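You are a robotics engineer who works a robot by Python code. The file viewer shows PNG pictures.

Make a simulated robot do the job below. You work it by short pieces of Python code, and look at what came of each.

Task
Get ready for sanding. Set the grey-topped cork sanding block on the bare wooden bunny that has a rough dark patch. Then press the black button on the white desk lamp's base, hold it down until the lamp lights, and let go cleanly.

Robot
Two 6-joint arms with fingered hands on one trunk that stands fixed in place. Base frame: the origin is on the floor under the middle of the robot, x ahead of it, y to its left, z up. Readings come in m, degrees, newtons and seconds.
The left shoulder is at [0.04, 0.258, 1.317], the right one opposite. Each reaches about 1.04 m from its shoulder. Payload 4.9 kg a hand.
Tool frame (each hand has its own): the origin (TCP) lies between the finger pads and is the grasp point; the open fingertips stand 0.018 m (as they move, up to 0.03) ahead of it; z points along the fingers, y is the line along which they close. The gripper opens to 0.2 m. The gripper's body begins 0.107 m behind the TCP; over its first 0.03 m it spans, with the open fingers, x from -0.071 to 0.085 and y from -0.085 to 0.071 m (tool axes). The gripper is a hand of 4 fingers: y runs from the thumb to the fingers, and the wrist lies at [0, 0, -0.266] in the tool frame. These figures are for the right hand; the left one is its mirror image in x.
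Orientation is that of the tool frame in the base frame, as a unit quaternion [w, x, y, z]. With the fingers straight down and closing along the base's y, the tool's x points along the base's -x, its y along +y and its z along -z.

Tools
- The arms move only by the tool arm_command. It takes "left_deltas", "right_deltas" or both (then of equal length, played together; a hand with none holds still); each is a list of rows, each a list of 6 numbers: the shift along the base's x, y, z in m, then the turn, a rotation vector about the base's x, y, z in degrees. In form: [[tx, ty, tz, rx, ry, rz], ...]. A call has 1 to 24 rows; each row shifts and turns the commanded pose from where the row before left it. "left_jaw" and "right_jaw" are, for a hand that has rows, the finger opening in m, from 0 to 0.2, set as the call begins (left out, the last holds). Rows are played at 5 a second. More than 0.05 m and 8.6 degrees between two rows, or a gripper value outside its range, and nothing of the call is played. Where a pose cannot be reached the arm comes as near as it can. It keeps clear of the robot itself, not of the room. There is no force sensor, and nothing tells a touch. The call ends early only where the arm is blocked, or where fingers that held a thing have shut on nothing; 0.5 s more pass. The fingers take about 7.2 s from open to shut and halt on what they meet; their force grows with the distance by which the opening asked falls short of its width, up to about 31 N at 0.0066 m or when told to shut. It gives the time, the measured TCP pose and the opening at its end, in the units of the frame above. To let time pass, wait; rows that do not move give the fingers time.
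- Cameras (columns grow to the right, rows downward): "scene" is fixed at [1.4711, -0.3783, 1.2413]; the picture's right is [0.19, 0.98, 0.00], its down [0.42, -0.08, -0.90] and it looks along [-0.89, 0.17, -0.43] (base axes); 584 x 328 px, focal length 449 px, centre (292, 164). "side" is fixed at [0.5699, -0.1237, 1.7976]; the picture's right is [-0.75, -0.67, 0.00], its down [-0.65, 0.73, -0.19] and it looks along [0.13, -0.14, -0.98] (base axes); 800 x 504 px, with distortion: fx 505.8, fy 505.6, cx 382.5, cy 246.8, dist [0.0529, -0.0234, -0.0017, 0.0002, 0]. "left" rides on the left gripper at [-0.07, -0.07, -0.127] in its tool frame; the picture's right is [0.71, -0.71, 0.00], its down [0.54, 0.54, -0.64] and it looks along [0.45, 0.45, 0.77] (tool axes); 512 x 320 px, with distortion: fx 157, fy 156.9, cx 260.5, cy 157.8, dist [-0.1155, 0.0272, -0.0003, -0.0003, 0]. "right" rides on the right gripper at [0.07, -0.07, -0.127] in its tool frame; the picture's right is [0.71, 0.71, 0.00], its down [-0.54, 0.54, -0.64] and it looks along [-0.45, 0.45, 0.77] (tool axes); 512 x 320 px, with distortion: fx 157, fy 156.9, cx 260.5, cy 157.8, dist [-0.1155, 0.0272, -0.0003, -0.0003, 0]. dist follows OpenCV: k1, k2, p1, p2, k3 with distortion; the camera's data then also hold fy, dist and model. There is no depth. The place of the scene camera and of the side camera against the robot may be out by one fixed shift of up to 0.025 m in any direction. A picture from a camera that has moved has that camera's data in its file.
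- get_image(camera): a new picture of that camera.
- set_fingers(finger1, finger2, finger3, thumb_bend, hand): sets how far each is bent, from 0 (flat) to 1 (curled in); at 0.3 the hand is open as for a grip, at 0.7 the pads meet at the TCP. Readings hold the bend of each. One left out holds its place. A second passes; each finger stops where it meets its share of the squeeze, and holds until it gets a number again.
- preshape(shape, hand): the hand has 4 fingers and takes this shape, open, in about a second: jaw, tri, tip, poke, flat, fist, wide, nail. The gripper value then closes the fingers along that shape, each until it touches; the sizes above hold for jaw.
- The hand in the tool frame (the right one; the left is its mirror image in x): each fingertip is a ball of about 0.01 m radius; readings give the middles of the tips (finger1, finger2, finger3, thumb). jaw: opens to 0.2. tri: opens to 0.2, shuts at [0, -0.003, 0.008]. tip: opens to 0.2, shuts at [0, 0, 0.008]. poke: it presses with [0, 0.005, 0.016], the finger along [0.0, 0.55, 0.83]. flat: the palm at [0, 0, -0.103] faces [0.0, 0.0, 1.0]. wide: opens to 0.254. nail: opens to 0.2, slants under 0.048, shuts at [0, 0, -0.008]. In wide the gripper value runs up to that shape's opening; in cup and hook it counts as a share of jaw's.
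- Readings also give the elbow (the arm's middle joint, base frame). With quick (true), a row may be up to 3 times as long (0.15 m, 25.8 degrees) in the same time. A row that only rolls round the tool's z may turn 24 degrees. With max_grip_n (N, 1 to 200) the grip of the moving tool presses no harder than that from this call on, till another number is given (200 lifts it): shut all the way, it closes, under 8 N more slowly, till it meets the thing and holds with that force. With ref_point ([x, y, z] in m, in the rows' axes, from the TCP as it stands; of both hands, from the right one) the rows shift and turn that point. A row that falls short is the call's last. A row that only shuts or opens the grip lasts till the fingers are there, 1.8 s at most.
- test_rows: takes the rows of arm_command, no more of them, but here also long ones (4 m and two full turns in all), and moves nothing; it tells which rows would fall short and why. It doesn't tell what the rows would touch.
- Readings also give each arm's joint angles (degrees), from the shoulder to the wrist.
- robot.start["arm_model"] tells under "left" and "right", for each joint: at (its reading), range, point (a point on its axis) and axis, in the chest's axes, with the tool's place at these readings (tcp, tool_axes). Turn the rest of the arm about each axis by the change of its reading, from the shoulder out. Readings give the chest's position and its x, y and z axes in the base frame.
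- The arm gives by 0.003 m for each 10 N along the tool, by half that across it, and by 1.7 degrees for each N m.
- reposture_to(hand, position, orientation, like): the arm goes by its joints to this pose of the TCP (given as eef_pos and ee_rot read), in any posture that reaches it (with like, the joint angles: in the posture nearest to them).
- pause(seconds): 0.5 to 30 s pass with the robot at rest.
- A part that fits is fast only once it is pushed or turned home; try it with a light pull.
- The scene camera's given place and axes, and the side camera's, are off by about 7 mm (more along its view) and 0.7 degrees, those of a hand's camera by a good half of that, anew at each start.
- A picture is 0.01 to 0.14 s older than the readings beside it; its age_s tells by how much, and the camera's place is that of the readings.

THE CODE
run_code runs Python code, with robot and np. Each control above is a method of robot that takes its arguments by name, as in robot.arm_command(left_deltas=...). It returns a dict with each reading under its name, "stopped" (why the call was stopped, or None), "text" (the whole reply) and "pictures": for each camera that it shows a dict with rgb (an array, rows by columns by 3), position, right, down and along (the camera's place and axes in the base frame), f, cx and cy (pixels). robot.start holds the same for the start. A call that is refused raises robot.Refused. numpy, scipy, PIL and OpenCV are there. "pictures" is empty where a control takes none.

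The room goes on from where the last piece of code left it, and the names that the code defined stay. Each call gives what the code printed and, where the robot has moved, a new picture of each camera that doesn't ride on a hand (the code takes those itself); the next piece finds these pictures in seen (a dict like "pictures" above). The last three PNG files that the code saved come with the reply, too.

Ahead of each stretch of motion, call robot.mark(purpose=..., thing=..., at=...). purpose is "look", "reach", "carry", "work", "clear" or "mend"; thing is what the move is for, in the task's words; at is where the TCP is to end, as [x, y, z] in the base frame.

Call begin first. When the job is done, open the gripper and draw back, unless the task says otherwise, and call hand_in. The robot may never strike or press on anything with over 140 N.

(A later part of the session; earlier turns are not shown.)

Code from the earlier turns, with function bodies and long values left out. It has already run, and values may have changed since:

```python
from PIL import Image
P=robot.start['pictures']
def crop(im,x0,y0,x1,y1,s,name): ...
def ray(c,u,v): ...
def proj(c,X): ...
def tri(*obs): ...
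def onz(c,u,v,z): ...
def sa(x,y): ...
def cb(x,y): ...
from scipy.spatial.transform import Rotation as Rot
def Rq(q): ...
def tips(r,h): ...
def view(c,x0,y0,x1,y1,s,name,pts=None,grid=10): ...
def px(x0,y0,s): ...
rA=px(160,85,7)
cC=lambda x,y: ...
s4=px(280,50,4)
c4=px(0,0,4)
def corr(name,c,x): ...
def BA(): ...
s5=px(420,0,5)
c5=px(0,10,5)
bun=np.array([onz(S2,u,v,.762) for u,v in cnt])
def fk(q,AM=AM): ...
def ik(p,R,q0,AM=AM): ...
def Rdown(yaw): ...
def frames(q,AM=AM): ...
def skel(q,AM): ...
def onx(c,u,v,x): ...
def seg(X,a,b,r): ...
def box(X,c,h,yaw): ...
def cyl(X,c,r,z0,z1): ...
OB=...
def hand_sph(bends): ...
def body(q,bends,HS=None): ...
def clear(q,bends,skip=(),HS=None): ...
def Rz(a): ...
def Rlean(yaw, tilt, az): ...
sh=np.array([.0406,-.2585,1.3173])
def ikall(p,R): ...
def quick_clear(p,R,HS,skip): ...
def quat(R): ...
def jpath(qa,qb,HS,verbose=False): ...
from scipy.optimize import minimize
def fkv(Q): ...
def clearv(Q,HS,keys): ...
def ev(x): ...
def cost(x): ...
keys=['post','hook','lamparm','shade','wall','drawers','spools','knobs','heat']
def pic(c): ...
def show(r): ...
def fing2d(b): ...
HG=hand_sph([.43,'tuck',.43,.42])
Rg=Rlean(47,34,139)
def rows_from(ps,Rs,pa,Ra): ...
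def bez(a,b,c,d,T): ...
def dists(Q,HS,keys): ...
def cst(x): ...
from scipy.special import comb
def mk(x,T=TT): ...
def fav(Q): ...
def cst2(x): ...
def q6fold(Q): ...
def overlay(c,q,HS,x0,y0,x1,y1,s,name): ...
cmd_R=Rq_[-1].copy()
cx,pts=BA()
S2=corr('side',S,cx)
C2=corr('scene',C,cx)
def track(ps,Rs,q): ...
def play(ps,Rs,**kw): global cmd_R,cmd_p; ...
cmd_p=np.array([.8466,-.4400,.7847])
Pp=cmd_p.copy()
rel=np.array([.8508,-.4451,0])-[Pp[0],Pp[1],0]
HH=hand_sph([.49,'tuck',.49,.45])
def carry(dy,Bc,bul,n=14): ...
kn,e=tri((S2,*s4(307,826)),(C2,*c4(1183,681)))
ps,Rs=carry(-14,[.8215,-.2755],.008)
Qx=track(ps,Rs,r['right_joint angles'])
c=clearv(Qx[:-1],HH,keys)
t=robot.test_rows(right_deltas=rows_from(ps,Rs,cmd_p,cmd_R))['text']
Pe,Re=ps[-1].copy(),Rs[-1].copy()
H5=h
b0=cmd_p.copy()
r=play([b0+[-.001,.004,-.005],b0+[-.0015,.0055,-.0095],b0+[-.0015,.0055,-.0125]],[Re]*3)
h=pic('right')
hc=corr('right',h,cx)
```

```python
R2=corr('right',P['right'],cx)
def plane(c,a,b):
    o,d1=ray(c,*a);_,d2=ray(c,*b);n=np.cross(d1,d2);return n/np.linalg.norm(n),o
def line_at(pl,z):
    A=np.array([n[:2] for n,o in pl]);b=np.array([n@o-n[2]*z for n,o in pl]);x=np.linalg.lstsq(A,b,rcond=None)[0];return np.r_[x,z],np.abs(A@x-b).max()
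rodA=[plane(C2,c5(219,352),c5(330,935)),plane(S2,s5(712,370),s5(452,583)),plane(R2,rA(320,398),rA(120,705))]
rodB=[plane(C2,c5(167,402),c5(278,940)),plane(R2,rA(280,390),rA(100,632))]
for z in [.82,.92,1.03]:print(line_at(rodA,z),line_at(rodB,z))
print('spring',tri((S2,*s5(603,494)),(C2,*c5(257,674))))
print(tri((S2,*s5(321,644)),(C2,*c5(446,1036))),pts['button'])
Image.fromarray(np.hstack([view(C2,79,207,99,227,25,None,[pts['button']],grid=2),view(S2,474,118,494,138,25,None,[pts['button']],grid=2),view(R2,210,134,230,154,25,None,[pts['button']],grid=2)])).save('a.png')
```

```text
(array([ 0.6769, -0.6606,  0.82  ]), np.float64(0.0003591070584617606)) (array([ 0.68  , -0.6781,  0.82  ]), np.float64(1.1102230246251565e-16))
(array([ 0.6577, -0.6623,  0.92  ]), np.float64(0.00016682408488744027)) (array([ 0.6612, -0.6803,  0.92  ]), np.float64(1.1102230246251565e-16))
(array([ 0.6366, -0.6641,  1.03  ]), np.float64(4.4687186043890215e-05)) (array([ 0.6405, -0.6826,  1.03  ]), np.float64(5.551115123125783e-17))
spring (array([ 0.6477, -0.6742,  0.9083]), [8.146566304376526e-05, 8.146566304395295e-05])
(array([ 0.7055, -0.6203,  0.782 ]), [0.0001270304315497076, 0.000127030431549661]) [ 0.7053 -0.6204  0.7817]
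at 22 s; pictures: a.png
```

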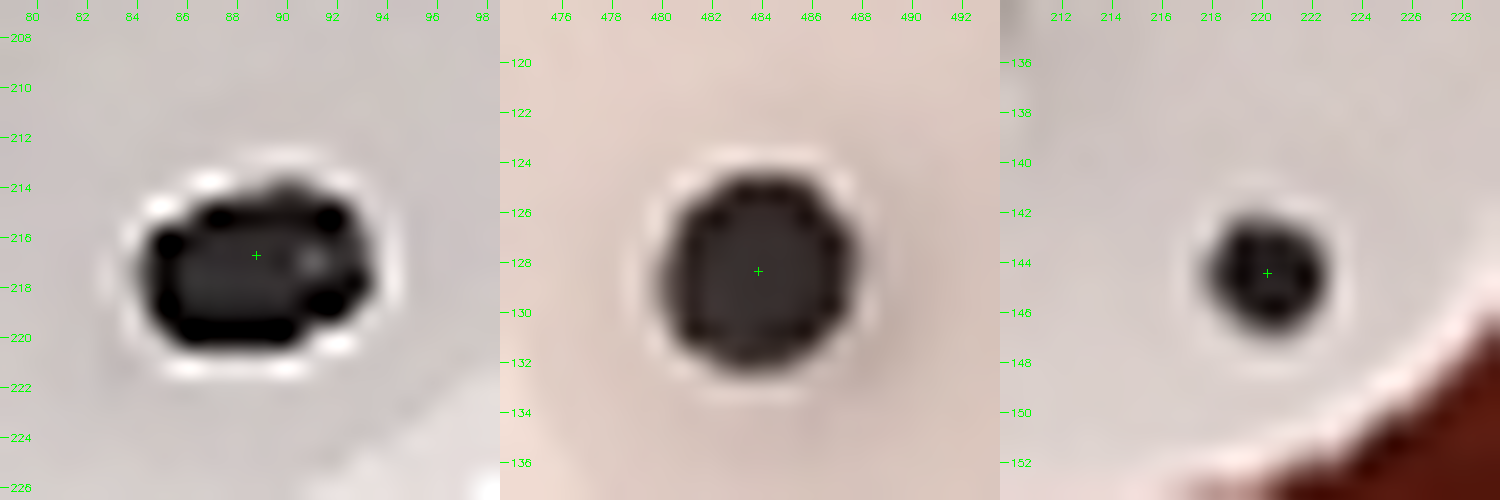

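```python
OB['lamparm']=lambda X:np.min([seg(X,[.679,-.667,.78],[.679,-.667,.802],.019),seg(X,[.678,-.6605,.813],[.6366,-.664,1.03],.0055),seg(X,[.68,-.678,.813],[.64,-.683,1.035],.0055),seg(X,[.662,-.673,.83],[.6477,-.674,.908],.005),seg(X,[.636,-.668,1.035],[.88,-.662,1.175],.012)],0)
OB['table']=lambda X:box(X,[.95,0,.738],[.42,.8,.02],5.5)
OB['standbase']=lambda X:box(X,[.6625,-.441,.767],[.06,.06,.008],5.5)
OB['shade']=lambda X:cyl(X,[.905,-.655],.082,1.06,1.22)
_f=fing2d
def fing2d(b):
    base=[.055,-.11]
    if b=='tuck': J=[base,[.092,-.055],[.059,-.03],[.035,-.039]]
    elif b=='poke': J=[base,[.04,-.046],[.016,-.013],[.0016,.008]]
    else: return _f(b)
    J=np.array(J,float);L=[J[0]]
    for k,n in enumerate([3,2,2]):
        for j in range(1,n+1):L.append(J[k]+(J[k+1]-J[k])*j/n)
    return np.array(L)
HP=hand_sph(['tuck','tuck','tuck','poke'])
BT=np.array([.7053,-.6204,.783])
def qc(p,R,HS,fi):
    c,o=quick_clear(p,R,HS,())
    if o is None: return c,o
    X,r_,nm=HS;Y=p+X@R.T;m=np.array([not(n.startswith(f'f{fi}_') and int(n[-1])>=5) for n in nm])
    for k in ['lampbase','standbase','table']:
        d=(OB[k](Y)-r_)[m]+.008;o.append((round(d.min(),4),k,str(np.array(nm)[m][d.argmin()])))
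    o.sort();return o[0][0],o[:3]
for name,bends,fi in [('poke',['tuck','tuck','tuck','poke'],3),('th.58',['tuck','tuck','tuck',.58],3),('th.45',['tuck','tuck','tuck',.45],3),('f1 as is',[.43,'tuck',.43,.45],0),('f3 as is',[.43,'tuck',.43,.45],2)]:
  H=hand_sph(bends);tp=H[0][H[2].index(f'f{fi}_7')];res=[]
  for yaw in range(-90,100,10):
    best=(-9,)
    for tilt in range(4,56,3):
        for az in range(80,200,7):
            R=Rlean(yaw,tilt,az);p=BT+[0,0,.006]-R@tp
            c,o=qc(p,R,H,fi)
            if c>best[0]:best=(c,tilt,az,o,p,R)
    q,e=ik(best[4],best[5],[50,20,0,30,20,-80,-100]);res.append((best[0],yaw,best[1:3],q.round(0),round(e,1),[(float(a),b,c) for a,b,c in best[3][:3]]))
  for x in sorted(res,key=lambda x:-x[0])[:4]:print(name,x[1:])
```

```text
poke (-80, (16, 94), array([ 55.,  22.,   0.,  24.,  24., -89.,  -1.]), np.float64(0.0), [(0.0198, 'lamparm', 'f3_5'), (0.0233, 'post', 'fore'), (0.035, 'lampbase', 'f0_5')])
poke (-70, (16, 94), array([ 55.,  22.,   0.,  24.,  24., -89., -11.]), np.float64(0.0), [(0.0179, 'lamparm', 'f3_5'), (0.023, 'post', 'fore'), (0.0332, 'lampbase', 'f0_5')])
poke (30, (34, 143), array([  22.,   29.,    0.,   68.,   31.,  -73., -106.]), np.float64(0.0), [(0.0169, 'lamparm', 'f0_5'), (0.0171, 'lampbase', 'f1_5'), (0.0199, 'post', 'wrist')])
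poke (-60, (16, 94), array([ 54.,  22.,   0.,  25.,  24., -89., -21.]), np.float64(0.0), [(0.0162, 'lamparm', 'f3_5'), (0.0227, 'post', 'fore'), (0.0316, 'lampbase', 'f0_5')])
th.58 (-90, (19, 122), array([ 52.,  23.,   0.,  30.,  25., -82.,   7.]), np.float64(0.0), [(0.0202, 'lamparm', 'f3_6'), (0.0215, 'post', 'fore'), (0.0357, 'lampbase', 'f3_4')])
th.58 (-80, (19, 129), array([ 48.,  23.,   0.,  36.,  29., -83.,  -3.]), np.float64(0.0), [(0.0178, 'lamparm', 'f3_5'), (0.0185, 'post', 'fore'), (0.0342, 'hook', 'fore')])
th.58 (-70, (16, 122), array([ 54.,  22.,   0.,  26.,  26., -82., -14.]), np.float64(0.0), [(0.0157, 'lamparm', 'f3_5'), (0.0224, 'post', 'fore'), (0.0376, 'hook', 'fore')])
th.58 (30, (22, 150), array([  26.,   29.,    0.,   65.,   44.,  -86., -106.]), np.float64(0.0), [(0.0149, 'lamparm', 'cam'), (0.0161, 'lampbase', 'f0_5'), (0.0215, 'standbase', 'f1_4')])
th.45 (-90, (22, 136), array([ 53.,  23.,   0.,  28.,  25., -75.,   4.]), np.float64(0.0), [(0.0208, 'lamparm', 'f3_6'), (0.0282, 'post', 'fore'), (0.04, 'lampbase', 'f3_4')])
th.45 (-80, (22, 143), array([ 49.,  23.,   0.,  35.,  30., -78.,  -5.]), np.float64(0.0), [(0.0193, 'lamparm', 'f3_5'), (0.0225, 'post', 'fore'), (0.0387, 'hook', 'fore')])
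th.45 (-70, (19, 136), array([ 54.,  22.,   0.,  26.,  26., -77., -15.]), np.float64(0.0), [(0.0179, 'post', 'fore'), (0.0185, 'lamparm', 'f3_5'), (0.0332, 'hook', 'fore')])
th.45 (-60, (55, 157), array([ 13.,  28.,   0.,  76.,  17., -46., -14.]), np.float64(0.0), [(0.0164, 'lamparm', 'f3_5'), (0.0164, 'post', 'lobe'), (0.0213, 'standbase', 'f0_3')])
f1 as is (10, (52, 157), array([ 17.,  30.,   0.,  74.,  24., -51., -87.]), np.float64(0.0), [(0.0192, 'lamparm', 'f0_6'), (0.0216, 'post', 'wrist'), (0.024, 'lampbase', 'f0_4')])
f1 as is (20, (55, 157), array([ 14.,  28.,   0.,  76.,  19., -47., -95.]), np.float64(0.0), [(0.0184, 'lamparm', 'f0_5'), (0.0193, 'post', 'wrist'), (0.0228, 'lampbase', 'f0_4')])
f1 as is (-30, (31, 129), array([ 44.,  24.,   0.,  43.,  20., -76., -52.]), np.float64(0.0), [(0.0175, 'lamparm', 'f3_2'), (0.0187, 'post', 'fore'), (0.0355, 'hook', 'fore')])
f1 as is (30, (16, 143), array([  57.,   22.,    0.,   22.,   29.,  -78., -117.]), np.float64(0.0), [(0.0171, 'lamparm', 'f0_5'), (0.0236, 'post', 'fore'), (0.0384, 'hook', 'fore')])
f3 as is (-10, (16, 87), array([  33.,   27.,    0.,   59.,   42., -111.,  -58.]), np.float64(0.0), [(0.019, 'post', 'fore'), (0.0201, 'lamparm', 'f3_2'), (0.0237, 'lampbase', 'f3_7')])
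f3 as is (0, (22, 115), array([ 23.,  30.,   0.,  69.,  39., -98., -70.]), np.float64(0.0), [(0.0188, 'lampbase', 'f3_7'), (0.0212, 'post', 'wrist'), (0.0213, 'lamparm', 'f3_2')])
f3 as is (10, (28, 129), array([ 16.,  33.,   0.,  74.,  37., -86., -81.]), np.float64(0.0), [(0.0186, 'lampbase', 'f3_7'), (0.0186, 'table', 'f1_5'), (0.0192, 'lamparm', 'f3_2')])
f3 as is (-20, (13, 80), array([  35.,   26.,    0.,   56.,   45., -113.,  -48.]), np.float64(0.0), [(0.0177, 'post', 'fore'), (0.0195, 'lampbase', 'f3_7'), (0.024, 'lamparm', 'f2_7')])
at 22 s; pictures: none, as the robot has not moved
```

```python
tpP=np.array([0,-.0016,.008])
def Rleanv(Y):
    a=np.radians(Y[:,0]);Rz_=Rot.from_euler('z',a[:,None]).as_matrix()
    lean=Rot.from_rotvec(np.radians(np.stack([-Y[:,2],Y[:,1],0*a],1))).as_matrix()
    return lean@Rz_@np.diag([-1.,1,-1])
def lv(t,az):return [t*np.cos(np.radians(az)),t*np.sin(np.radians(az))]
def arm_pts(p,R):
    w=p-R[:,:,2]*.266;d=w-sh;D=np.linalg.norm(d,axis=1);Dc=np.minimum(D,.7735)
    L1,L2=.3746,.3992;g=np.arccos((Dc**2-L1**2-L2**2)/(2*L1*L2));a=L1+L2*np.cos(g);b=L2*np.sin(g)
    q2=np.arcsin(np.clip(-d[:,1]/a,-1,1));q1=np.arctan2(d[:,0],-d[:,2])-np.arctan2(b,a*np.cos(q2))
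    u=np.stack([np.sin(q1)*np.cos(q2),-np.sin(q2),-np.cos(q1)*np.cos(q2)],1);v=np.stack([np.cos(q1),0*q1,np.sin(q1)],1)
    gg=g+np.radians(4.6);f=u*np.cos(gg)[:,None]+v*np.sin(gg)[:,None]
    return w,f,D
OB['block']=lambda X:box(X,[.822,-.2755,.776],[.054,.031,.016],33)
K2=['post','hook','lamparm','shade','drawers','block','heat']
def cd(p,R,HS,keys=K2):
    X,r_,nm=HS;w,f,D=arm_pts(p,R)
    Y=np.concatenate([p[:,None]+np.einsum('nij,kj->nki',R,X),w[:,None]-f[:,None]*.27*np.r_[0,np.linspace(.1,.7,8)][None,:,None]],1)
    rr=np.r_[r_,.06,[.048]*3,[.037]*5]
    return {k:(OB[k](Y.reshape(-1,3)).reshape(len(p),-1)-rr).min(1) for k in keys},D
Pl=cmd_p+[.012,-.014,.06]
A0=np.r_[Pl+Re@tpP,33,lv(34,125)]
sc=np.array([.1,.1,.1,30,30,30]);T3=np.linspace(0,1,36)[:,None]
def mkp(x,T=T3):
    Cp=x[:24].reshape(4,6)*sc;E=np.r_[BT+[0,0,.008],x[24:27]*30];E1=E+[0,0,.06,0,0,0]
    Cp=np.vstack([A0,Cp,E1,E]);n=len(Cp)-1
    Y=sum(comb(n,k)*(1-T)**(n-k)*T**k*Cp[k] for k in range(n+1));R=Rleanv(Y[:,3:]);return Y[:,:3]-R@tpP,R,Y
def cp(x):
    p,R,Y=mkp(x);Dd,D=cd(p,R,HP)
    pen=sum((np.maximum(0,.045-d)**3).sum() for d in Dd.values())*1.5e5+2e4*(np.maximum(0,D-.763)**2).sum()
    dl=np.linalg.norm(np.diff(p,axis=0),axis=1);da=np.radians(np.linalg.norm(np.diff(Y[:,3:],axis=0),axis=1))
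    return 35*(dl**2).sum()*3+35*.15*(da**2).sum()+pen
sols={}
for name,E in [('a',np.r_[-80,lv(16,100)]),('b',np.r_[30,lv(34,143)]),('c',np.r_[-20,lv(20,110)])]:
    Cp=np.array([[.88,-.33,.95],[.88,-.48,1.02],[.82,-.58,1.0],[.72,-.61,.93]]);Cp=np.hstack([Cp,[A0[3:]+(E-A0[3:])*t for t in[.25,.55,.85,1]]])
    s=minimize(cp,np.r_[(Cp/sc).ravel(),E/30],method='L-BFGS-B',options=dict(maxiter=80,eps=1e-5));sols[name]=s.x
    p,R,Y=mkp(s.x);Dd,D=cd(p,R,HP);print(name,s.fun,np.linalg.norm(np.diff(p,axis=0),axis=1).sum(),{k:round(v.min(),4) for k,v in Dd.items()},D.max())
    for i in range(0,36,5):print('  ',Y[i].round(3),min((round(float(Dd[k][i]),3),k) for k in Dd))
```

```text
a 7.34377435936646 0.5301279299709604 {'post': np.float64(0.0375), 'hook': np.float64(0.0428), 'lamparm': np.float64(0.0194), 'shade': np.float64(0.0451), 'drawers': np.float64(0.0245), 'block': np.float64(0.0389), 'heat': np.float64(0.0882)} 0.7637860366526309
   [  0.834  -0.287   0.841  33.    -19.502  27.851] (0.024, 'drawers')
   [  0.885  -0.357   0.909  25.048 -24.327  25.462] (0.07, 'hook')
   [  0.906  -0.423   0.929  13.637 -33.23   22.975] (0.045, 'hook')
   [  0.917  -0.47    0.921   1.746 -39.067  18.134] (0.053, 'hook')
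   [  0.908  -0.497   0.902 -13.003 -36.724  12.334] (0.044, 'hook')
   [  0.86   -0.526   0.878 -35.18  -25.628   8.926] (0.045, 'hook')
   [  0.77   -0.578   0.842 -64.164 -10.862  10.186] (0.042, 'post')
   [  0.705  -0.62    0.791 -82.521  -2.902  12.948] (0.019, 'lamparm')
b 8.64240596973567 0.7450297929935201 {'post': np.float64(0.0357), 'hook': np.float64(0.0423), 'lamparm': np.float64(0.02), 'shade': np.float64(0.0751), 'drawers': np.float64(0.0245), 'block': np.float64(0.0389), 'heat': np.float64(0.122)} 0.7569558377397523
   [  0.834  -0.287   0.841  33.    -19.502  27.851] (0.024, 'drawers')
   [  0.865  -0.36    0.931  39.532 -17.64   19.703] (0.061, 'hook')
   [  0.845  -0.438   1.     39.246 -19.51   12.042] (0.053, 'hook')
   [  0.781  -0.495   1.05   39.417 -23.784  -2.602] (0.045, 'hook')
   [  0.7    -0.522   1.064  41.107 -30.051 -16.849] (0.055, 'post')
   [  0.651  -0.541   1.015  41.04  -37.378 -14.922] (0.041, 'post')
   [  0.667  -0.581   0.9    36.182 -43.764  11.17 ] (0.04, 'post')
   [  0.705  -0.62    0.791  31.034 -46.477  35.728] (0.02, 'lamparm')
c 14.805998479815383 0.5424175976722825 {'post': np.float64(0.0265), 'hook': np.float64(0.0399), 'lamparm': np.float64(0.0114), 'shade': np.float64(0.0416), 'drawers': np.float64(0.0245), 'block': np.float64(0.0389), 'heat': np.float64(0.0889)} 0.7674225958228419
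   [  0.834  -0.287   0.841  33.    -19.502  27.851] (0.024, 'drawers')
   [  0.893  -0.354   0.885  38.213 -28.123  23.566] (0.075, 'block')
   [  0.899  -0.437   0.908  38.124 -35.677  14.614] (0.045, 'hook')
   [  0.883  -0.488   0.93   26.965 -36.052   4.945] (0.044, 'hook')
   [  0.856  -0.503   0.948   6.544 -28.27   -0.258] (0.043, 'shade')
   [  0.811  -0.517   0.936 -13.004 -15.857   1.996] (0.041, 'hook')
   [  0.748  -0.568   0.872 -20.234  -4.901   9.982] (0.043, 'hook')
   [  0.705  -0.62    0.791 -17.134  -0.763  15.619] (0.011, 'lamparm')
at 22 s; pictures: none, as the robot has not moved
```

```python
b0=cmd_p.copy();ps=[b0+(Pl-b0)*np.array([u,u,t]) for u,t in [(.05,.15),(.3,.42),(.65,.73),(1,1)]]
Qx=track(ps,[Re]*4,r['right_joint angles']);print(Qx[:,3],clearv(Qx,HG,keys)[:3])
robot.mark(purpose='clear',thing='grey-topped cork sanding block',at=[float(v) for v in Pl])
r=robot.set_fingers(finger1=.44,finger3=.44,hand='right');show(r)
ft=np.array(r['right_fingertips'])
assert ft[0,0]>.069 and ft[2,0]<-.069
r=play(ps,[Re]*4)
robot.mark(purpose='reach',thing="black button on the white desk lamp's base",at=[.705,-.619,.801])
r=robot.preshape(shape='poke',hand='right');show(r)
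h=pic('right');hc=corr('right',h,cx)
view(hc,100,40,420,260,4,'a.png',bun[::8],grid=0)
```

```text
[27.4861 30.9743 33.6691 35.2428] [(0.01566, 'drawers', 'f0_3', 0), (0.02218, 'knobs', 'lobe', 0), (0.02783, 'spools', 'fore', 0)]
{'stopped': None, 'time_s': 22.8, 'right_eef_pos': [0.8177, -0.268, 0.7859], 'right_ee_rot': [0.094, -0.27, 0.917, -0.278], 'right_width': 0.0888, 'right_shape': 'fingers', 'right_bend': [0.44, 0.75, 0.44, 0.45], 'right_fingertips': [[0.075, -0.0002, 0.0079], [-0.0002, 0.0335, -0.0395], [-0.0756, -0.0002, 0.0081], [0.0, -0.0719, 0.0089]], 'right_joint angles': [52.9, -8.6, 0.0, 24.9, -17.0, -76.9, -82.4], 'right_elbow': [0.3544, -0.2034, 1.1195]}
{'stopped': None, 'time_s': 24.1, 'right_eef_pos': [0.8311, -0.2831, 0.8479], 'right_ee_rot': [0.093, -0.271, 0.917, -0.277], 'right_width': 0.0887, 'right_shape': 'fingers', 'right_bend': [0.44, 0.75, 0.44, 0.45], 'right_fingertips': [[0.075, -0.0002, 0.0079], [-0.0002, 0.0335, -0.0395], [-0.0738, -0.0009, 0.0084], [0.0, -0.0719, 0.0089]], 'right_joint angles': [51.9, -7.8, 0.0, 36.0, -10.6, -86.5, -86.1], 'right_elbow': [0.3516, -0.2051, 1.1147], "right joints allow a turn about the tool's z of": [250.0, -80.0]}
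err [-0.0001 -0.001   0.0008] [ 0.0436 -0.0343 -0.0559]
{'stopped': None, 'time_s': 25.0, 'right_eef_pos': [0.8312, -0.2829, 0.8478], 'right_ee_rot': [0.094, -0.27, 0.917, -0.278], 'right_width': 0.0001, 'right_shape': 'poke', 'right_bend': [0.75, 0.75, 0.75, 0.82], 'right_fingertips': [[0.0339, -0.001, -0.0379], [-0.0002, 0.0335, -0.0395], [-0.0336, 0.0, -0.0391], [0.0001, -0.0007, 0.0079]], 'right_joint angles': [51.9, -7.8, 0.0, 35.9, -10.7, -86.4, -86.0], 'right_elbow': [0.3516, -0.2051, 1.1147]}
at 25 s; pictures: scene, side, a.png
```

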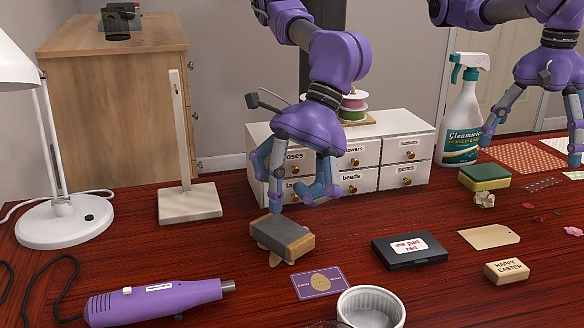

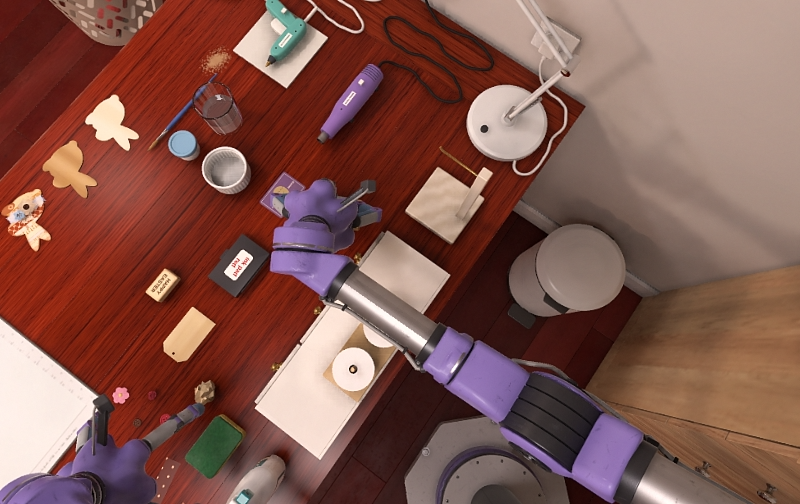

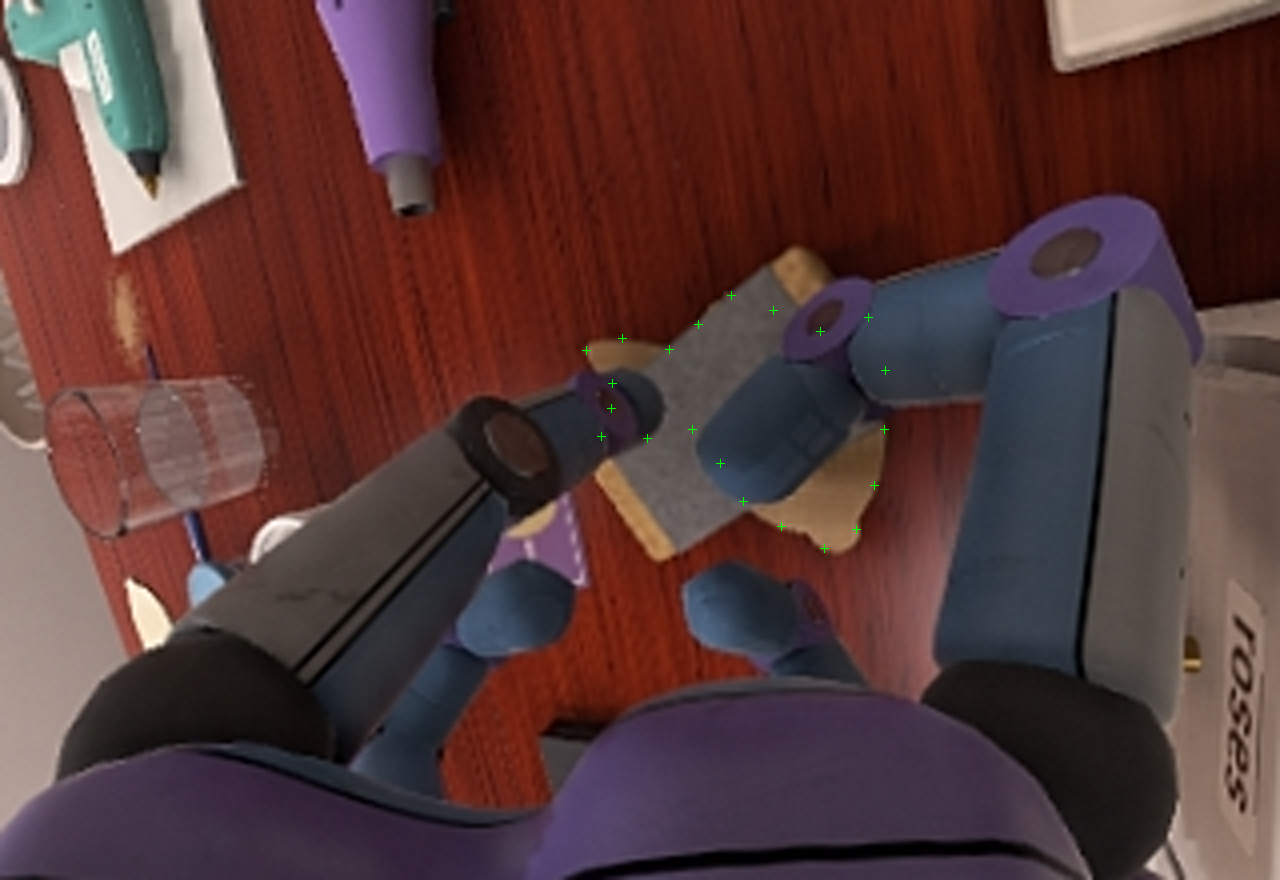

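```python
X_,r_,n_=HP;HP2=(np.vstack([X_,[.07,-.07,-.16],[.05,-.05,-.16]]),np.r_[r_,.012,.012],n_+['cable','cable'])
Td=np.linspace(0,1,601)[:,None];p,R,Y=mkp(sols['a'],Td)
p=p+np.outer(np.clip((Td[:,0]-.85)/.15,0,1)**2,[0,0,.015])
dl=np.linalg.norm(np.diff(p,axis=0),axis=1);da=np.degrees(Rot.from_matrix(R[1:]@R[:-1].transpose(0,2,1)).magnitude())
slow=1+1.2*np.clip((Td[1:,0]-.9)/.1,0,1)
w=np.r_[0,np.cumsum(np.max([dl/.04*slow,da/8.2],0))];n=int(np.ceil(w[-1]));print(n)
ii=np.searchsorted(w,np.linspace(0,w[-1],n+1)-1e-9).clip(0,600)[1:]
ps,Rs=p[ii],R[ii];Qx=track(ps,Rs,r['right_joint angles'])
for i in range(n):print(i,ps[i].round(3),Qx[i].round(0),[c[:3] for c in clearv(Qx[i:i+1],HP2,K2+['standbase'])[:2]])
rr=np.array(rows_from(ps,Rs,cmd_p,cmd_R));print(np.linalg.norm(rr[:,:3],axis=1).max(),np.linalg.norm(rr[:,3:],axis=1).max())
print(robot.test_rows(right_deltas=rr[:24].tolist())['text'])
```

```text
19
0 [ 0.852 -0.304  0.874] [ 57.  -6.   0.  31.  -8. -85. -86.] [(0.05446, 'drawers', 'f0_3'), (0.06127, 'block', 'f1_5')]
1 [ 0.87  -0.329  0.898] [ 59.  -3.   0.  30.  -6. -83. -86.] [(0.07961, 'hook', 'cam'), (0.08478, 'drawers', 'f0_3')]
2 [ 0.884 -0.359  0.918] [ 59.  -1.   0.  34.  -4. -81. -86.] [(0.06686, 'hook', 'cam'), (0.10566, 'block', 'f1_5')]
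3 [ 0.895 -0.393  0.931] [ 56.   2.   0.  38.  -2. -77. -84.] [(0.05198, 'hook', 'cam'), (0.12094, 'block', 'f1_3')]
4 [ 0.903 -0.423  0.934] [ 54.   6.   0.  42.   1. -72. -83.] [(0.04422, 'hook', 'cam'), (0.11402, 'post', 'fore')]
5 [ 0.909 -0.449  0.932] [ 53.   9.   0.  42.   5. -66. -81.] [(0.04881, 'hook', 'cable'), (0.08538, 'post', 'fore')]
6 [ 0.912 -0.469  0.925] [ 53.  11.   0.  41.  10. -62. -78.] [(0.0539, 'hook', 'cam'), (0.06219, 'post', 'fore')]
7 [ 0.911 -0.483  0.916] [ 54.  13.   0.  37.  15. -60. -76.] [(0.04452, 'hook', 'wrist'), (0.05048, 'post', 'fore')]
8 [ 0.904 -0.494  0.908] [ 56.  15.   0.  34.  19. -61. -71.] [(0.04375, 'hook', 'wrist'), (0.04729, 'post', 'fore')]
9 [ 0.893 -0.503  0.901] [ 57.  16.   0.  32.  23. -64. -65.] [(0.04763, 'hook', 'wrist'), (0.04858, 'post', 'fore')]
10 [ 0.878 -0.512  0.894] [ 58.  17.   0.  30.  25. -68. -58.] [(0.05019, 'hook', 'lobe'), (0.05128, 'post', 'fore')]
11 [ 0.86  -0.522  0.886] [ 59.  18.   0.  29.  27. -72. -50.] [(0.04582, 'hook', 'lobe'), (0.04619, 'shade', 'lobe')]
12 [ 0.84  -0.534  0.879] [ 59.  19.   0.  28.  29. -77. -42.] [(0.04307, 'hook', 'lobe'), (0.04533, 'shade', 'lobe')]
13 [ 0.818 -0.546  0.87 ] [ 58.  20.   0.  29.  30. -81. -34.] [(0.04325, 'hook', 'lobe'), (0.05006, 'shade', 'lobe')]
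14 [ 0.795 -0.56   0.861] [ 57.  21.   0.  29.  31. -85. -26.] [(0.0474, 'hook', 'lobe'), (0.04763, 'post', 'cam')]
15 [ 0.771 -0.575  0.85 ] [ 56.  22.   0.  30.  32. -89. -17.] [(0.04234, 'post', 'cam'), (0.05657, 'hook', 'lobe')]
16 [ 0.745 -0.592  0.838] [ 54.  23.   0.  31.  32. -92.  -9.] [(0.04076, 'post', 'cam'), (0.05416, 'lamparm', 'lobe')]
17 [ 0.721 -0.608  0.826] [ 52.  24.   0.  33.  33. -95.  -2.] [(0.03722, 'lamparm', 'f3_3'), (0.04285, 'post', 'cam')]
18 [ 0.706 -0.618  0.814] [ 51.  24.   0.  32.  32. -95.   2.] [(0.02138, 'lamparm', 'f3_6'), (0.0447, 'post', 'fore')]
0.04020359993247623 8.240292860597837
every row is in reach
right fingertips at the last pose, as now bent (base frame): [[0.7, -0.578, 0.843], [0.738, -0.607, 0.852], [0.709, -0.644, 0.859], [0.706, -0.622, 0.806]]
at 25 s; pictures: scene, side
```

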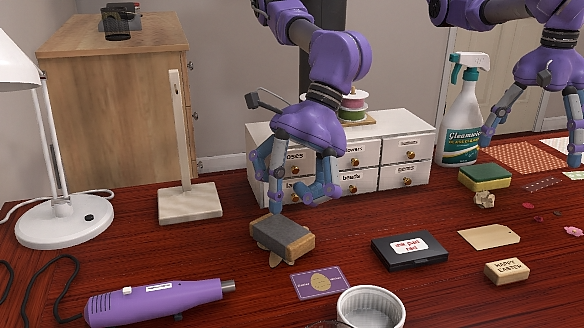

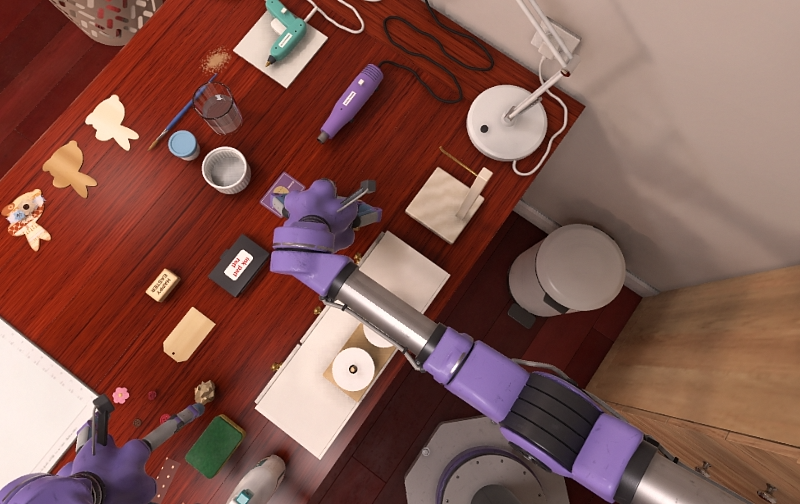

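```python
path_in=(ps.copy(),Rs.copy())
ps=ps+np.outer(np.linspace(0,1,len(ps)),[0,.001,0])
r=play(ps,Rs);Tt=tips(r,'right');print(Tt[3],BT)
h=pic('right');hc=corr('right',h,cx)
view(hc,100,40,420,260,4,'a.png',[BT,Tt[3]],grid=0)
c=corr('scene',pic('scene'),cx);view(c,40,140,160,250,9,'b.png',[BT,Tt[3]])
```

```text
{'stopped': None, 'time_s': 29.3, 'right_eef_pos': [0.7077, -0.6189, 0.8146], 'right_ee_rot': [0.092, 0.657, 0.746, -0.066], 'right_width': 0.0001, 'right_shape': 'poke', 'right_bend': [0.75, 0.75, 0.75, 0.81], 'right_fingertips': [[0.0339, -0.001, -0.0379], [-0.0002, 0.0335, -0.0395], [-0.0336, 0.0, -0.0391], [0.0001, 0.0006, 0.0078]], 'right_joint angles': [52.2, 24.3, 0.0, 30.7, 31.8, -94.0, 1.7], 'right_elbow': [0.3279, -0.4107, 1.1358], "right joints allow a turn about the tool's z of": [170.0, -170.0]}
err [ 0.0012 -0.0015  0.0008] [ 0.2947 -0.0634 -0.205 ]
[ 0.7087 -0.6204  0.807 ] [ 0.7053 -0.6204  0.783 ]
at 29 s; pictures: scene, side, a.png, b.png
```

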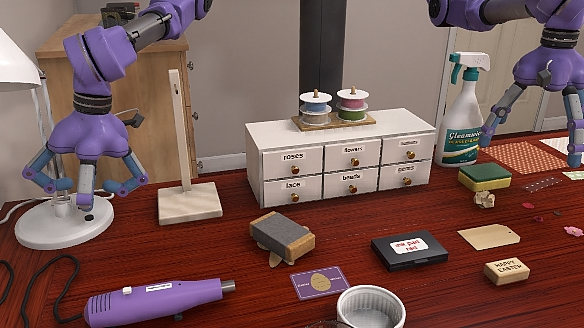

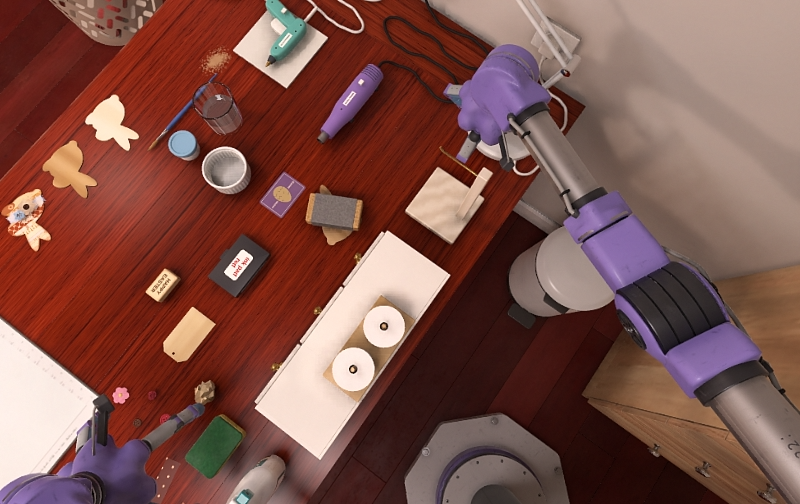

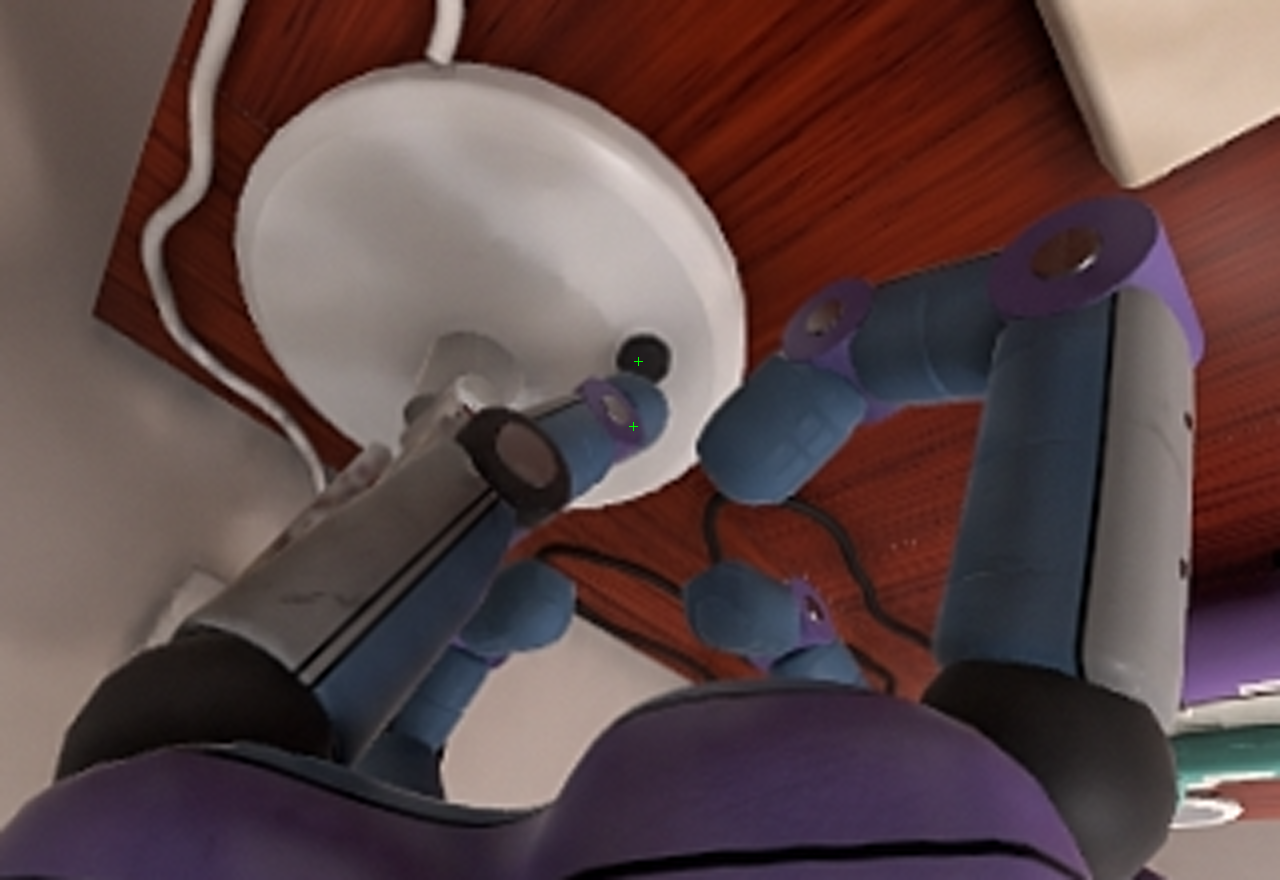

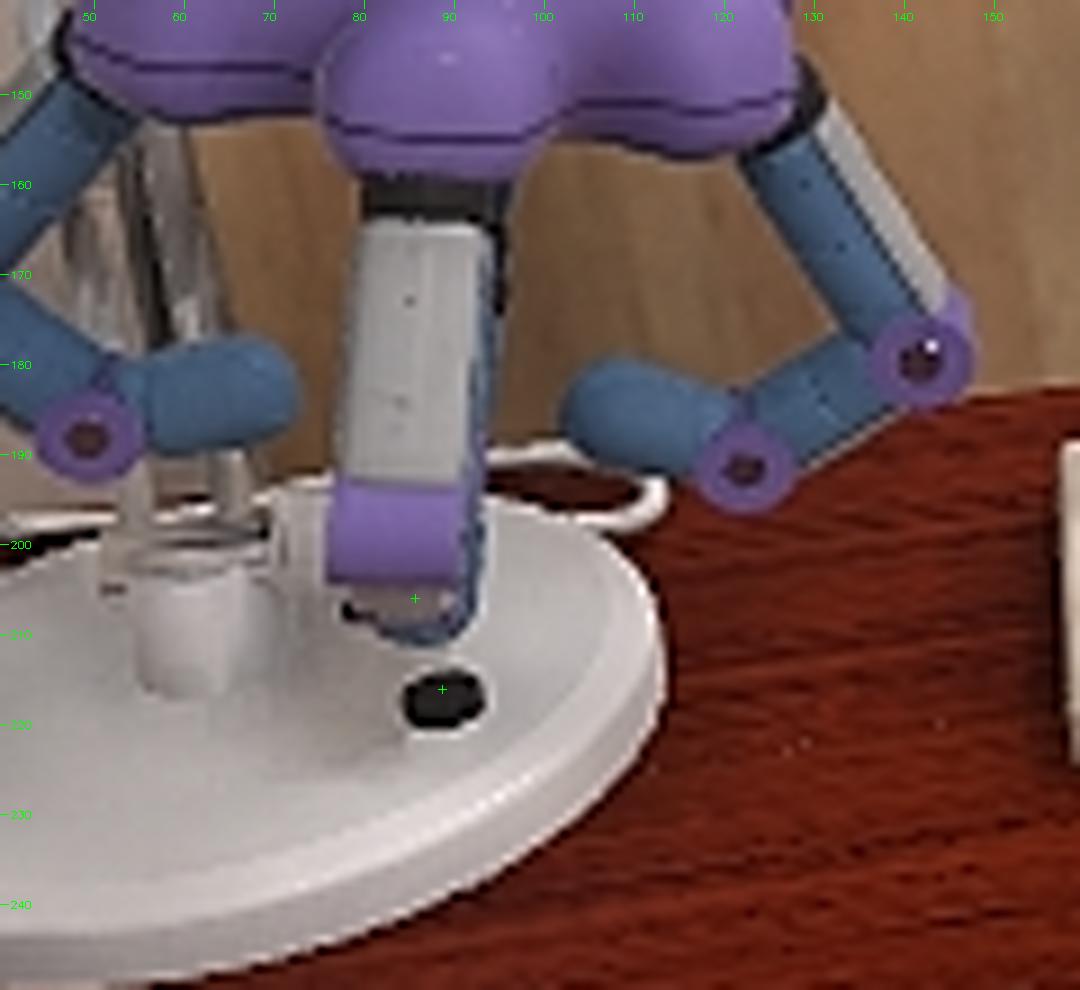

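```python
def lum(c):
    a=c['rgb'].astype(float);return np.array([a[84:88,2:25].mean(),a[255:320,20:70].mean(),a[20:100,380:420].mean()])
C_off=pic('scene');L0=lum(C_off);print('before',L0)
Pa=cmd_p.copy();Ra=cmd_R.copy()
pr=[Pa+[-.002,0,-.006],Pa+[-.0028,0,-.0115],Pa+[-.0028,0,-.0165],Pa+[-.0028,0,-.0205]]
print(robot.test_rows(right_deltas=rows_from(pr,[Ra]*4,cmd_p,cmd_R))['text'])
robot.mark(purpose='work',thing="black button on the white desk lamp's base",at=[float(v) for v in pr[-1]])
r=play(pr,[Ra]*4);print(tips(r,'right')[3])
for k in range(8):
    c=pic('scene');L=lum(c);print(r['time_s'],L)
    if L[0]-L0[0]>25 or L[1]-L0[1]>15 or r['stopped']: break
    r=robot.pause(seconds=.5)
show(r)
view(corr('right',pic('right'),cx),100,40,420,260,4,'a.png',[BT],grid=0)
view(corr('scene',c,cx),40,140,160,250,9,'b.png',[BT])
```

```text
before [112.6051  43.6222 139.2183]
every row is in reach
right fingertips at the last pose, as now bent (base frame): [[0.698, -0.577, 0.822], [0.735, -0.605, 0.832], [0.706, -0.642, 0.839], [0.704, -0.62, 0.785]]
{'stopped': None, 'time_s': 30.6, 'right_eef_pos': [0.7038, -0.6198, 0.8008], 'right_ee_rot': [0.095, 0.656, 0.746, -0.069], 'right_width': 0.0001, 'right_shape': 'poke', 'right_bend': [0.75, 0.75, 0.75, 0.82], 'right_fingertips': [[0.0339, -0.001, -0.0379], [-0.0002, 0.0335, -0.0395], [-0.0336, 0.0, -0.0391], [0.0008, 0.0019, 0.0069]], 'right_joint angles': [52.2, 24.1, 0.0, 28.7, 30.2, -91.3, 0.7], 'right_elbow': [0.3295, -0.4105, 1.1345], "right joints allow a turn about the tool's z of": [170.0, -170.0]}
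err [ 0.0001 -0.0024  0.0075] [-0.1977 -0.0871 -0.1282]
[ 0.7059 -0.6203  0.7939]
30.6 [254.6957  97.3195 139.6259]
{'stopped': None, 'time_s': 30.6, 'right_eef_pos': [0.7038, -0.6198, 0.8008], 'right_ee_rot': [0.095, 0.656, 0.746, -0.069], 'right_width': 0.0001, 'right_shape': 'poke', 'right_bend': [0.75, 0.75, 0.75, 0.82], 'right_fingertips': [[0.0339, -0.001, -0.0379], [-0.0002, 0.0335, -0.0395], [-0.0336, 0.0, -0.0391], [0.0008, 0.0019, 0.0069]], 'right_joint angles': [52.2, 24.1, 0.0, 28.7, 30.2, -91.3, 0.7], 'right_elbow': [0.3295, -0.4105, 1.1345], "right joints allow a turn about the tool's z of": [170.0, -170.0]}
at 31 s; pictures: scene, side, a.png, b.png
```

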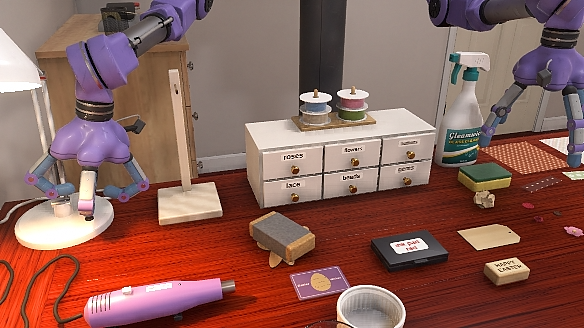

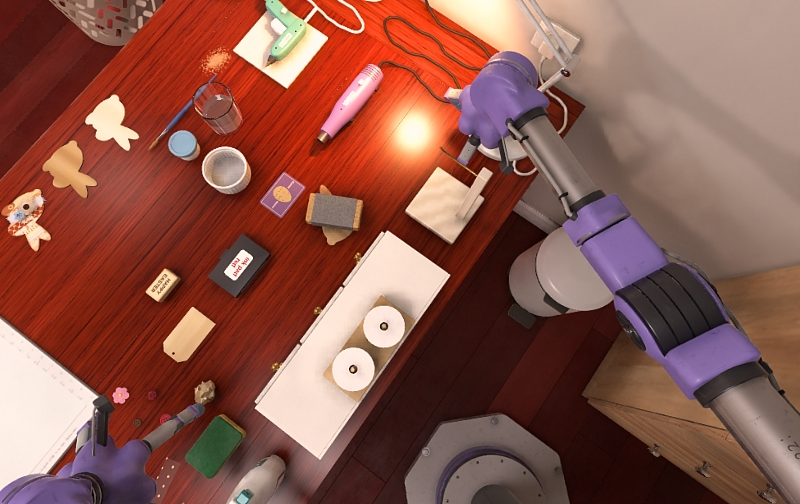

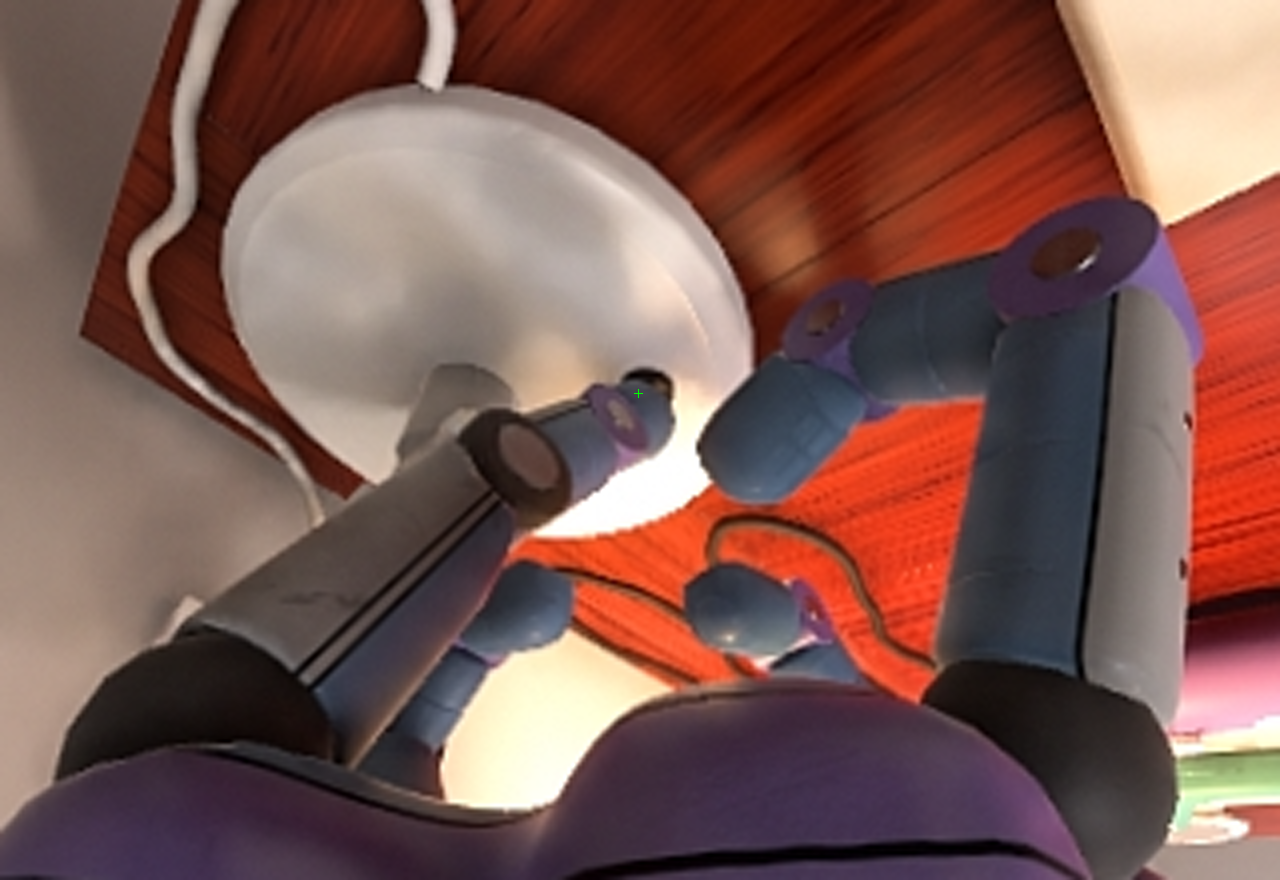

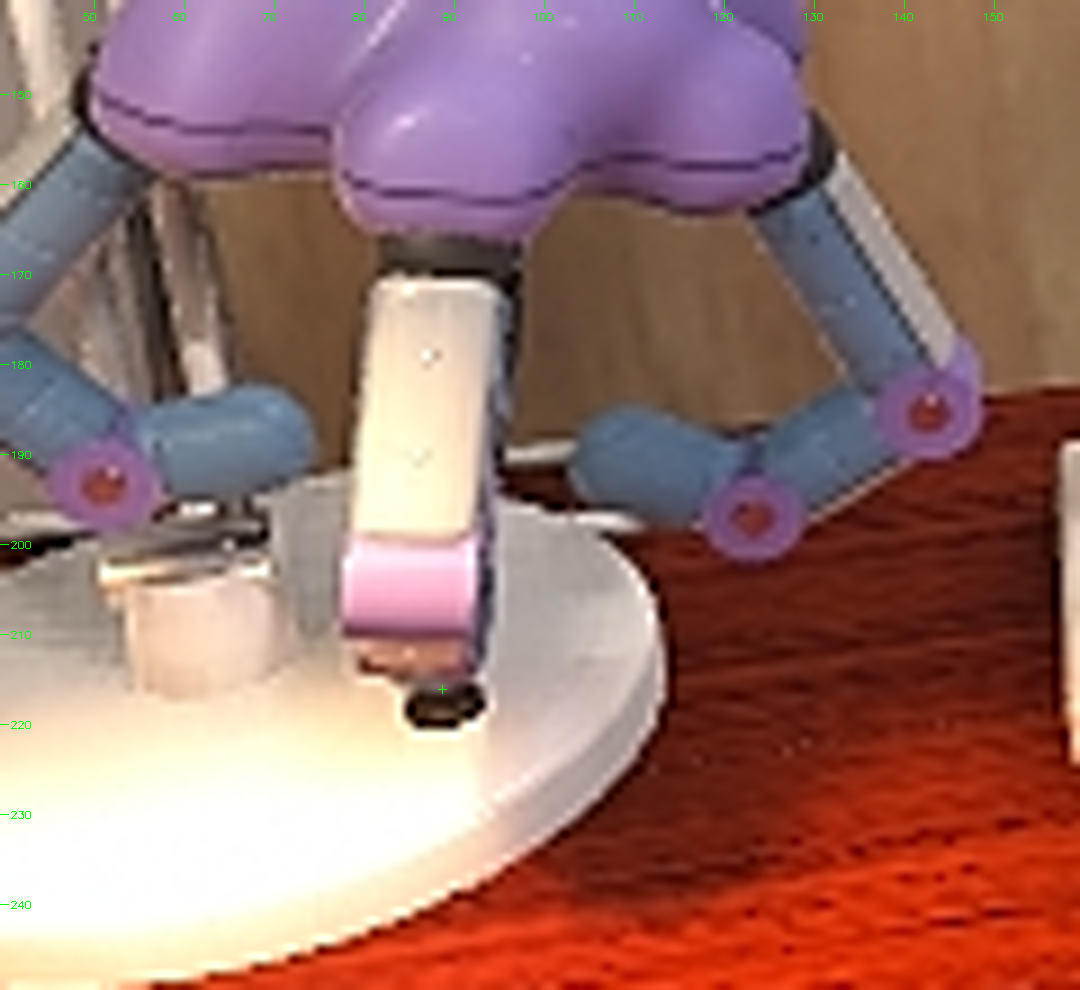

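```python
HO=hand_sph([.3,.3,.3,.3]);pi_,Ri_=path_in
for i in range(3,15):print(i,pi_[i].round(3),[c[:3] for c in clearv(Qx[i:i+1],HO,K2+['standbase','lampbase','table'])[:4]])
end=8
ps=[pr[-1]+[0,0,.014],pr[-1]+[.004,.002,.028]]+[pi_[17]+[0,0,.005]]+list(pi_[16:end-1:-1]);Rs=[Ra,Ra]+list(Ri_[17:end-1:-1])
Qb=track(ps,Rs,r['right_joint angles']);c=clearv(Qb,HP2,K2);print(c[:3]);assert c[0][0]>.015
robot.mark(purpose='clear',thing="black button on the white desk lamp's base",at=[float(v) for v in ps[-1]])
r=play(ps,Rs);print(lum(pic('scene')))
```

```text
3 [ 0.895 -0.393  0.931] [(0.05198, 'hook', 'cam'), (0.06786, 'block', 'f1_7'), (0.09772, 'table', 'f1_7'), (0.10029, 'heat', 'f1_7')]
4 [ 0.903 -0.423  0.934] [(0.04422, 'hook', 'cam'), (0.07492, 'shade', 'f3_5'), (0.08505, 'heat', 'f1_7'), (0.09013, 'block', 'f1_7')]
5 [ 0.909 -0.449  0.932] [(0.04905, 'hook', 'cam'), (0.06409, 'shade', 'f3_4'), (0.07728, 'heat', 'f1_7'), (0.08538, 'post', 'fore')]
6 [ 0.912 -0.469  0.925] [(0.0539, 'hook', 'cam'), (0.06219, 'post', 'fore'), (0.06398, 'shade', 'f3_3'), (0.07626, 'heat', 'f1_7')]
7 [ 0.911 -0.483  0.916] [(0.04452, 'hook', 'wrist'), (0.05048, 'post', 'fore'), (0.07054, 'table', 'f0_7'), (0.07229, 'shade', 'f3_2')]
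8 [ 0.904 -0.494  0.908] [(0.04375, 'hook', 'wrist'), (0.04729, 'post', 'fore'), (0.06412, 'table', 'f0_7'), (0.0707, 'shade', 'lobe')]
9 [ 0.893 -0.503  0.901] [(0.04763, 'hook', 'wrist'), (0.04858, 'post', 'fore'), (0.0615, 'table', 'f0_7'), (0.06313, 'shade', 'lobe')]
10 [ 0.878 -0.512  0.894] [(0.05019, 'hook', 'lobe'), (0.05128, 'post', 'fore'), (0.05234, 'shade', 'lobe'), (0.06082, 'table', 'f0_7')]
11 [ 0.86  -0.522  0.886] [(0.04582, 'hook', 'lobe'), (0.04619, 'shade', 'lobe'), (0.05356, 'post', 'fore'), (0.06073, 'table', 'f0_7')]
12 [ 0.84  -0.534  0.879] [(0.04307, 'hook', 'lobe'), (0.04533, 'shade', 'lobe'), (0.05467, 'post', 'fore'), (0.05877, 'standbase', 'f0_7')]
13 [ 0.818 -0.546  0.87 ] [(0.04325, 'hook', 'lobe'), (0.04853, 'standbase', 'f0_7'), (0.05006, 'shade', 'lobe'), (0.0545, 'post', 'fore')]
14 [ 0.795 -0.56   0.861] [(0.03427, 'lamparm', 'f3_6'), (0.03889, 'standbase', 'f0_7'), (0.0474, 'hook', 'lobe'), (0.04763, 'post', 'cam')]
[(0.01849, 'lamparm', 'f2_6', 0), (0.04076, 'post', 'cam', 3), (0.04307, 'hook', 'lobe', 7)]
{'stopped': None, 'time_s': 33.5, 'right_eef_pos': [0.9045, -0.4949, 0.9089], 'right_ee_rot': [0.323, 0.106, 0.938, -0.07], 'right_width': 0.0001, 'right_shape': 'poke', 'right_bend': [0.75, 0.75, 0.75, 0.79], 'right_fingertips': [[0.0339, -0.001, -0.0379], [-0.0002, 0.0335, -0.0395], [-0.0336, 0.0, -0.0391], [0.0008, 0.0002, 0.008]], 'right_joint angles': [56.6, 14.7, 0.0, 33.1, 19.3, -61.1, -71.1], 'right_elbow': [0.3575, -0.3507, 1.1461], "right joints allow a turn about the tool's z of": [240.0, -100.0]}
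err [ 0.0004 -0.0014  0.0007] [ 0.074   0.2195 -0.0701]
[254.7971  96.3112 139.7449]
at 34 s; pictures: scene, side
```

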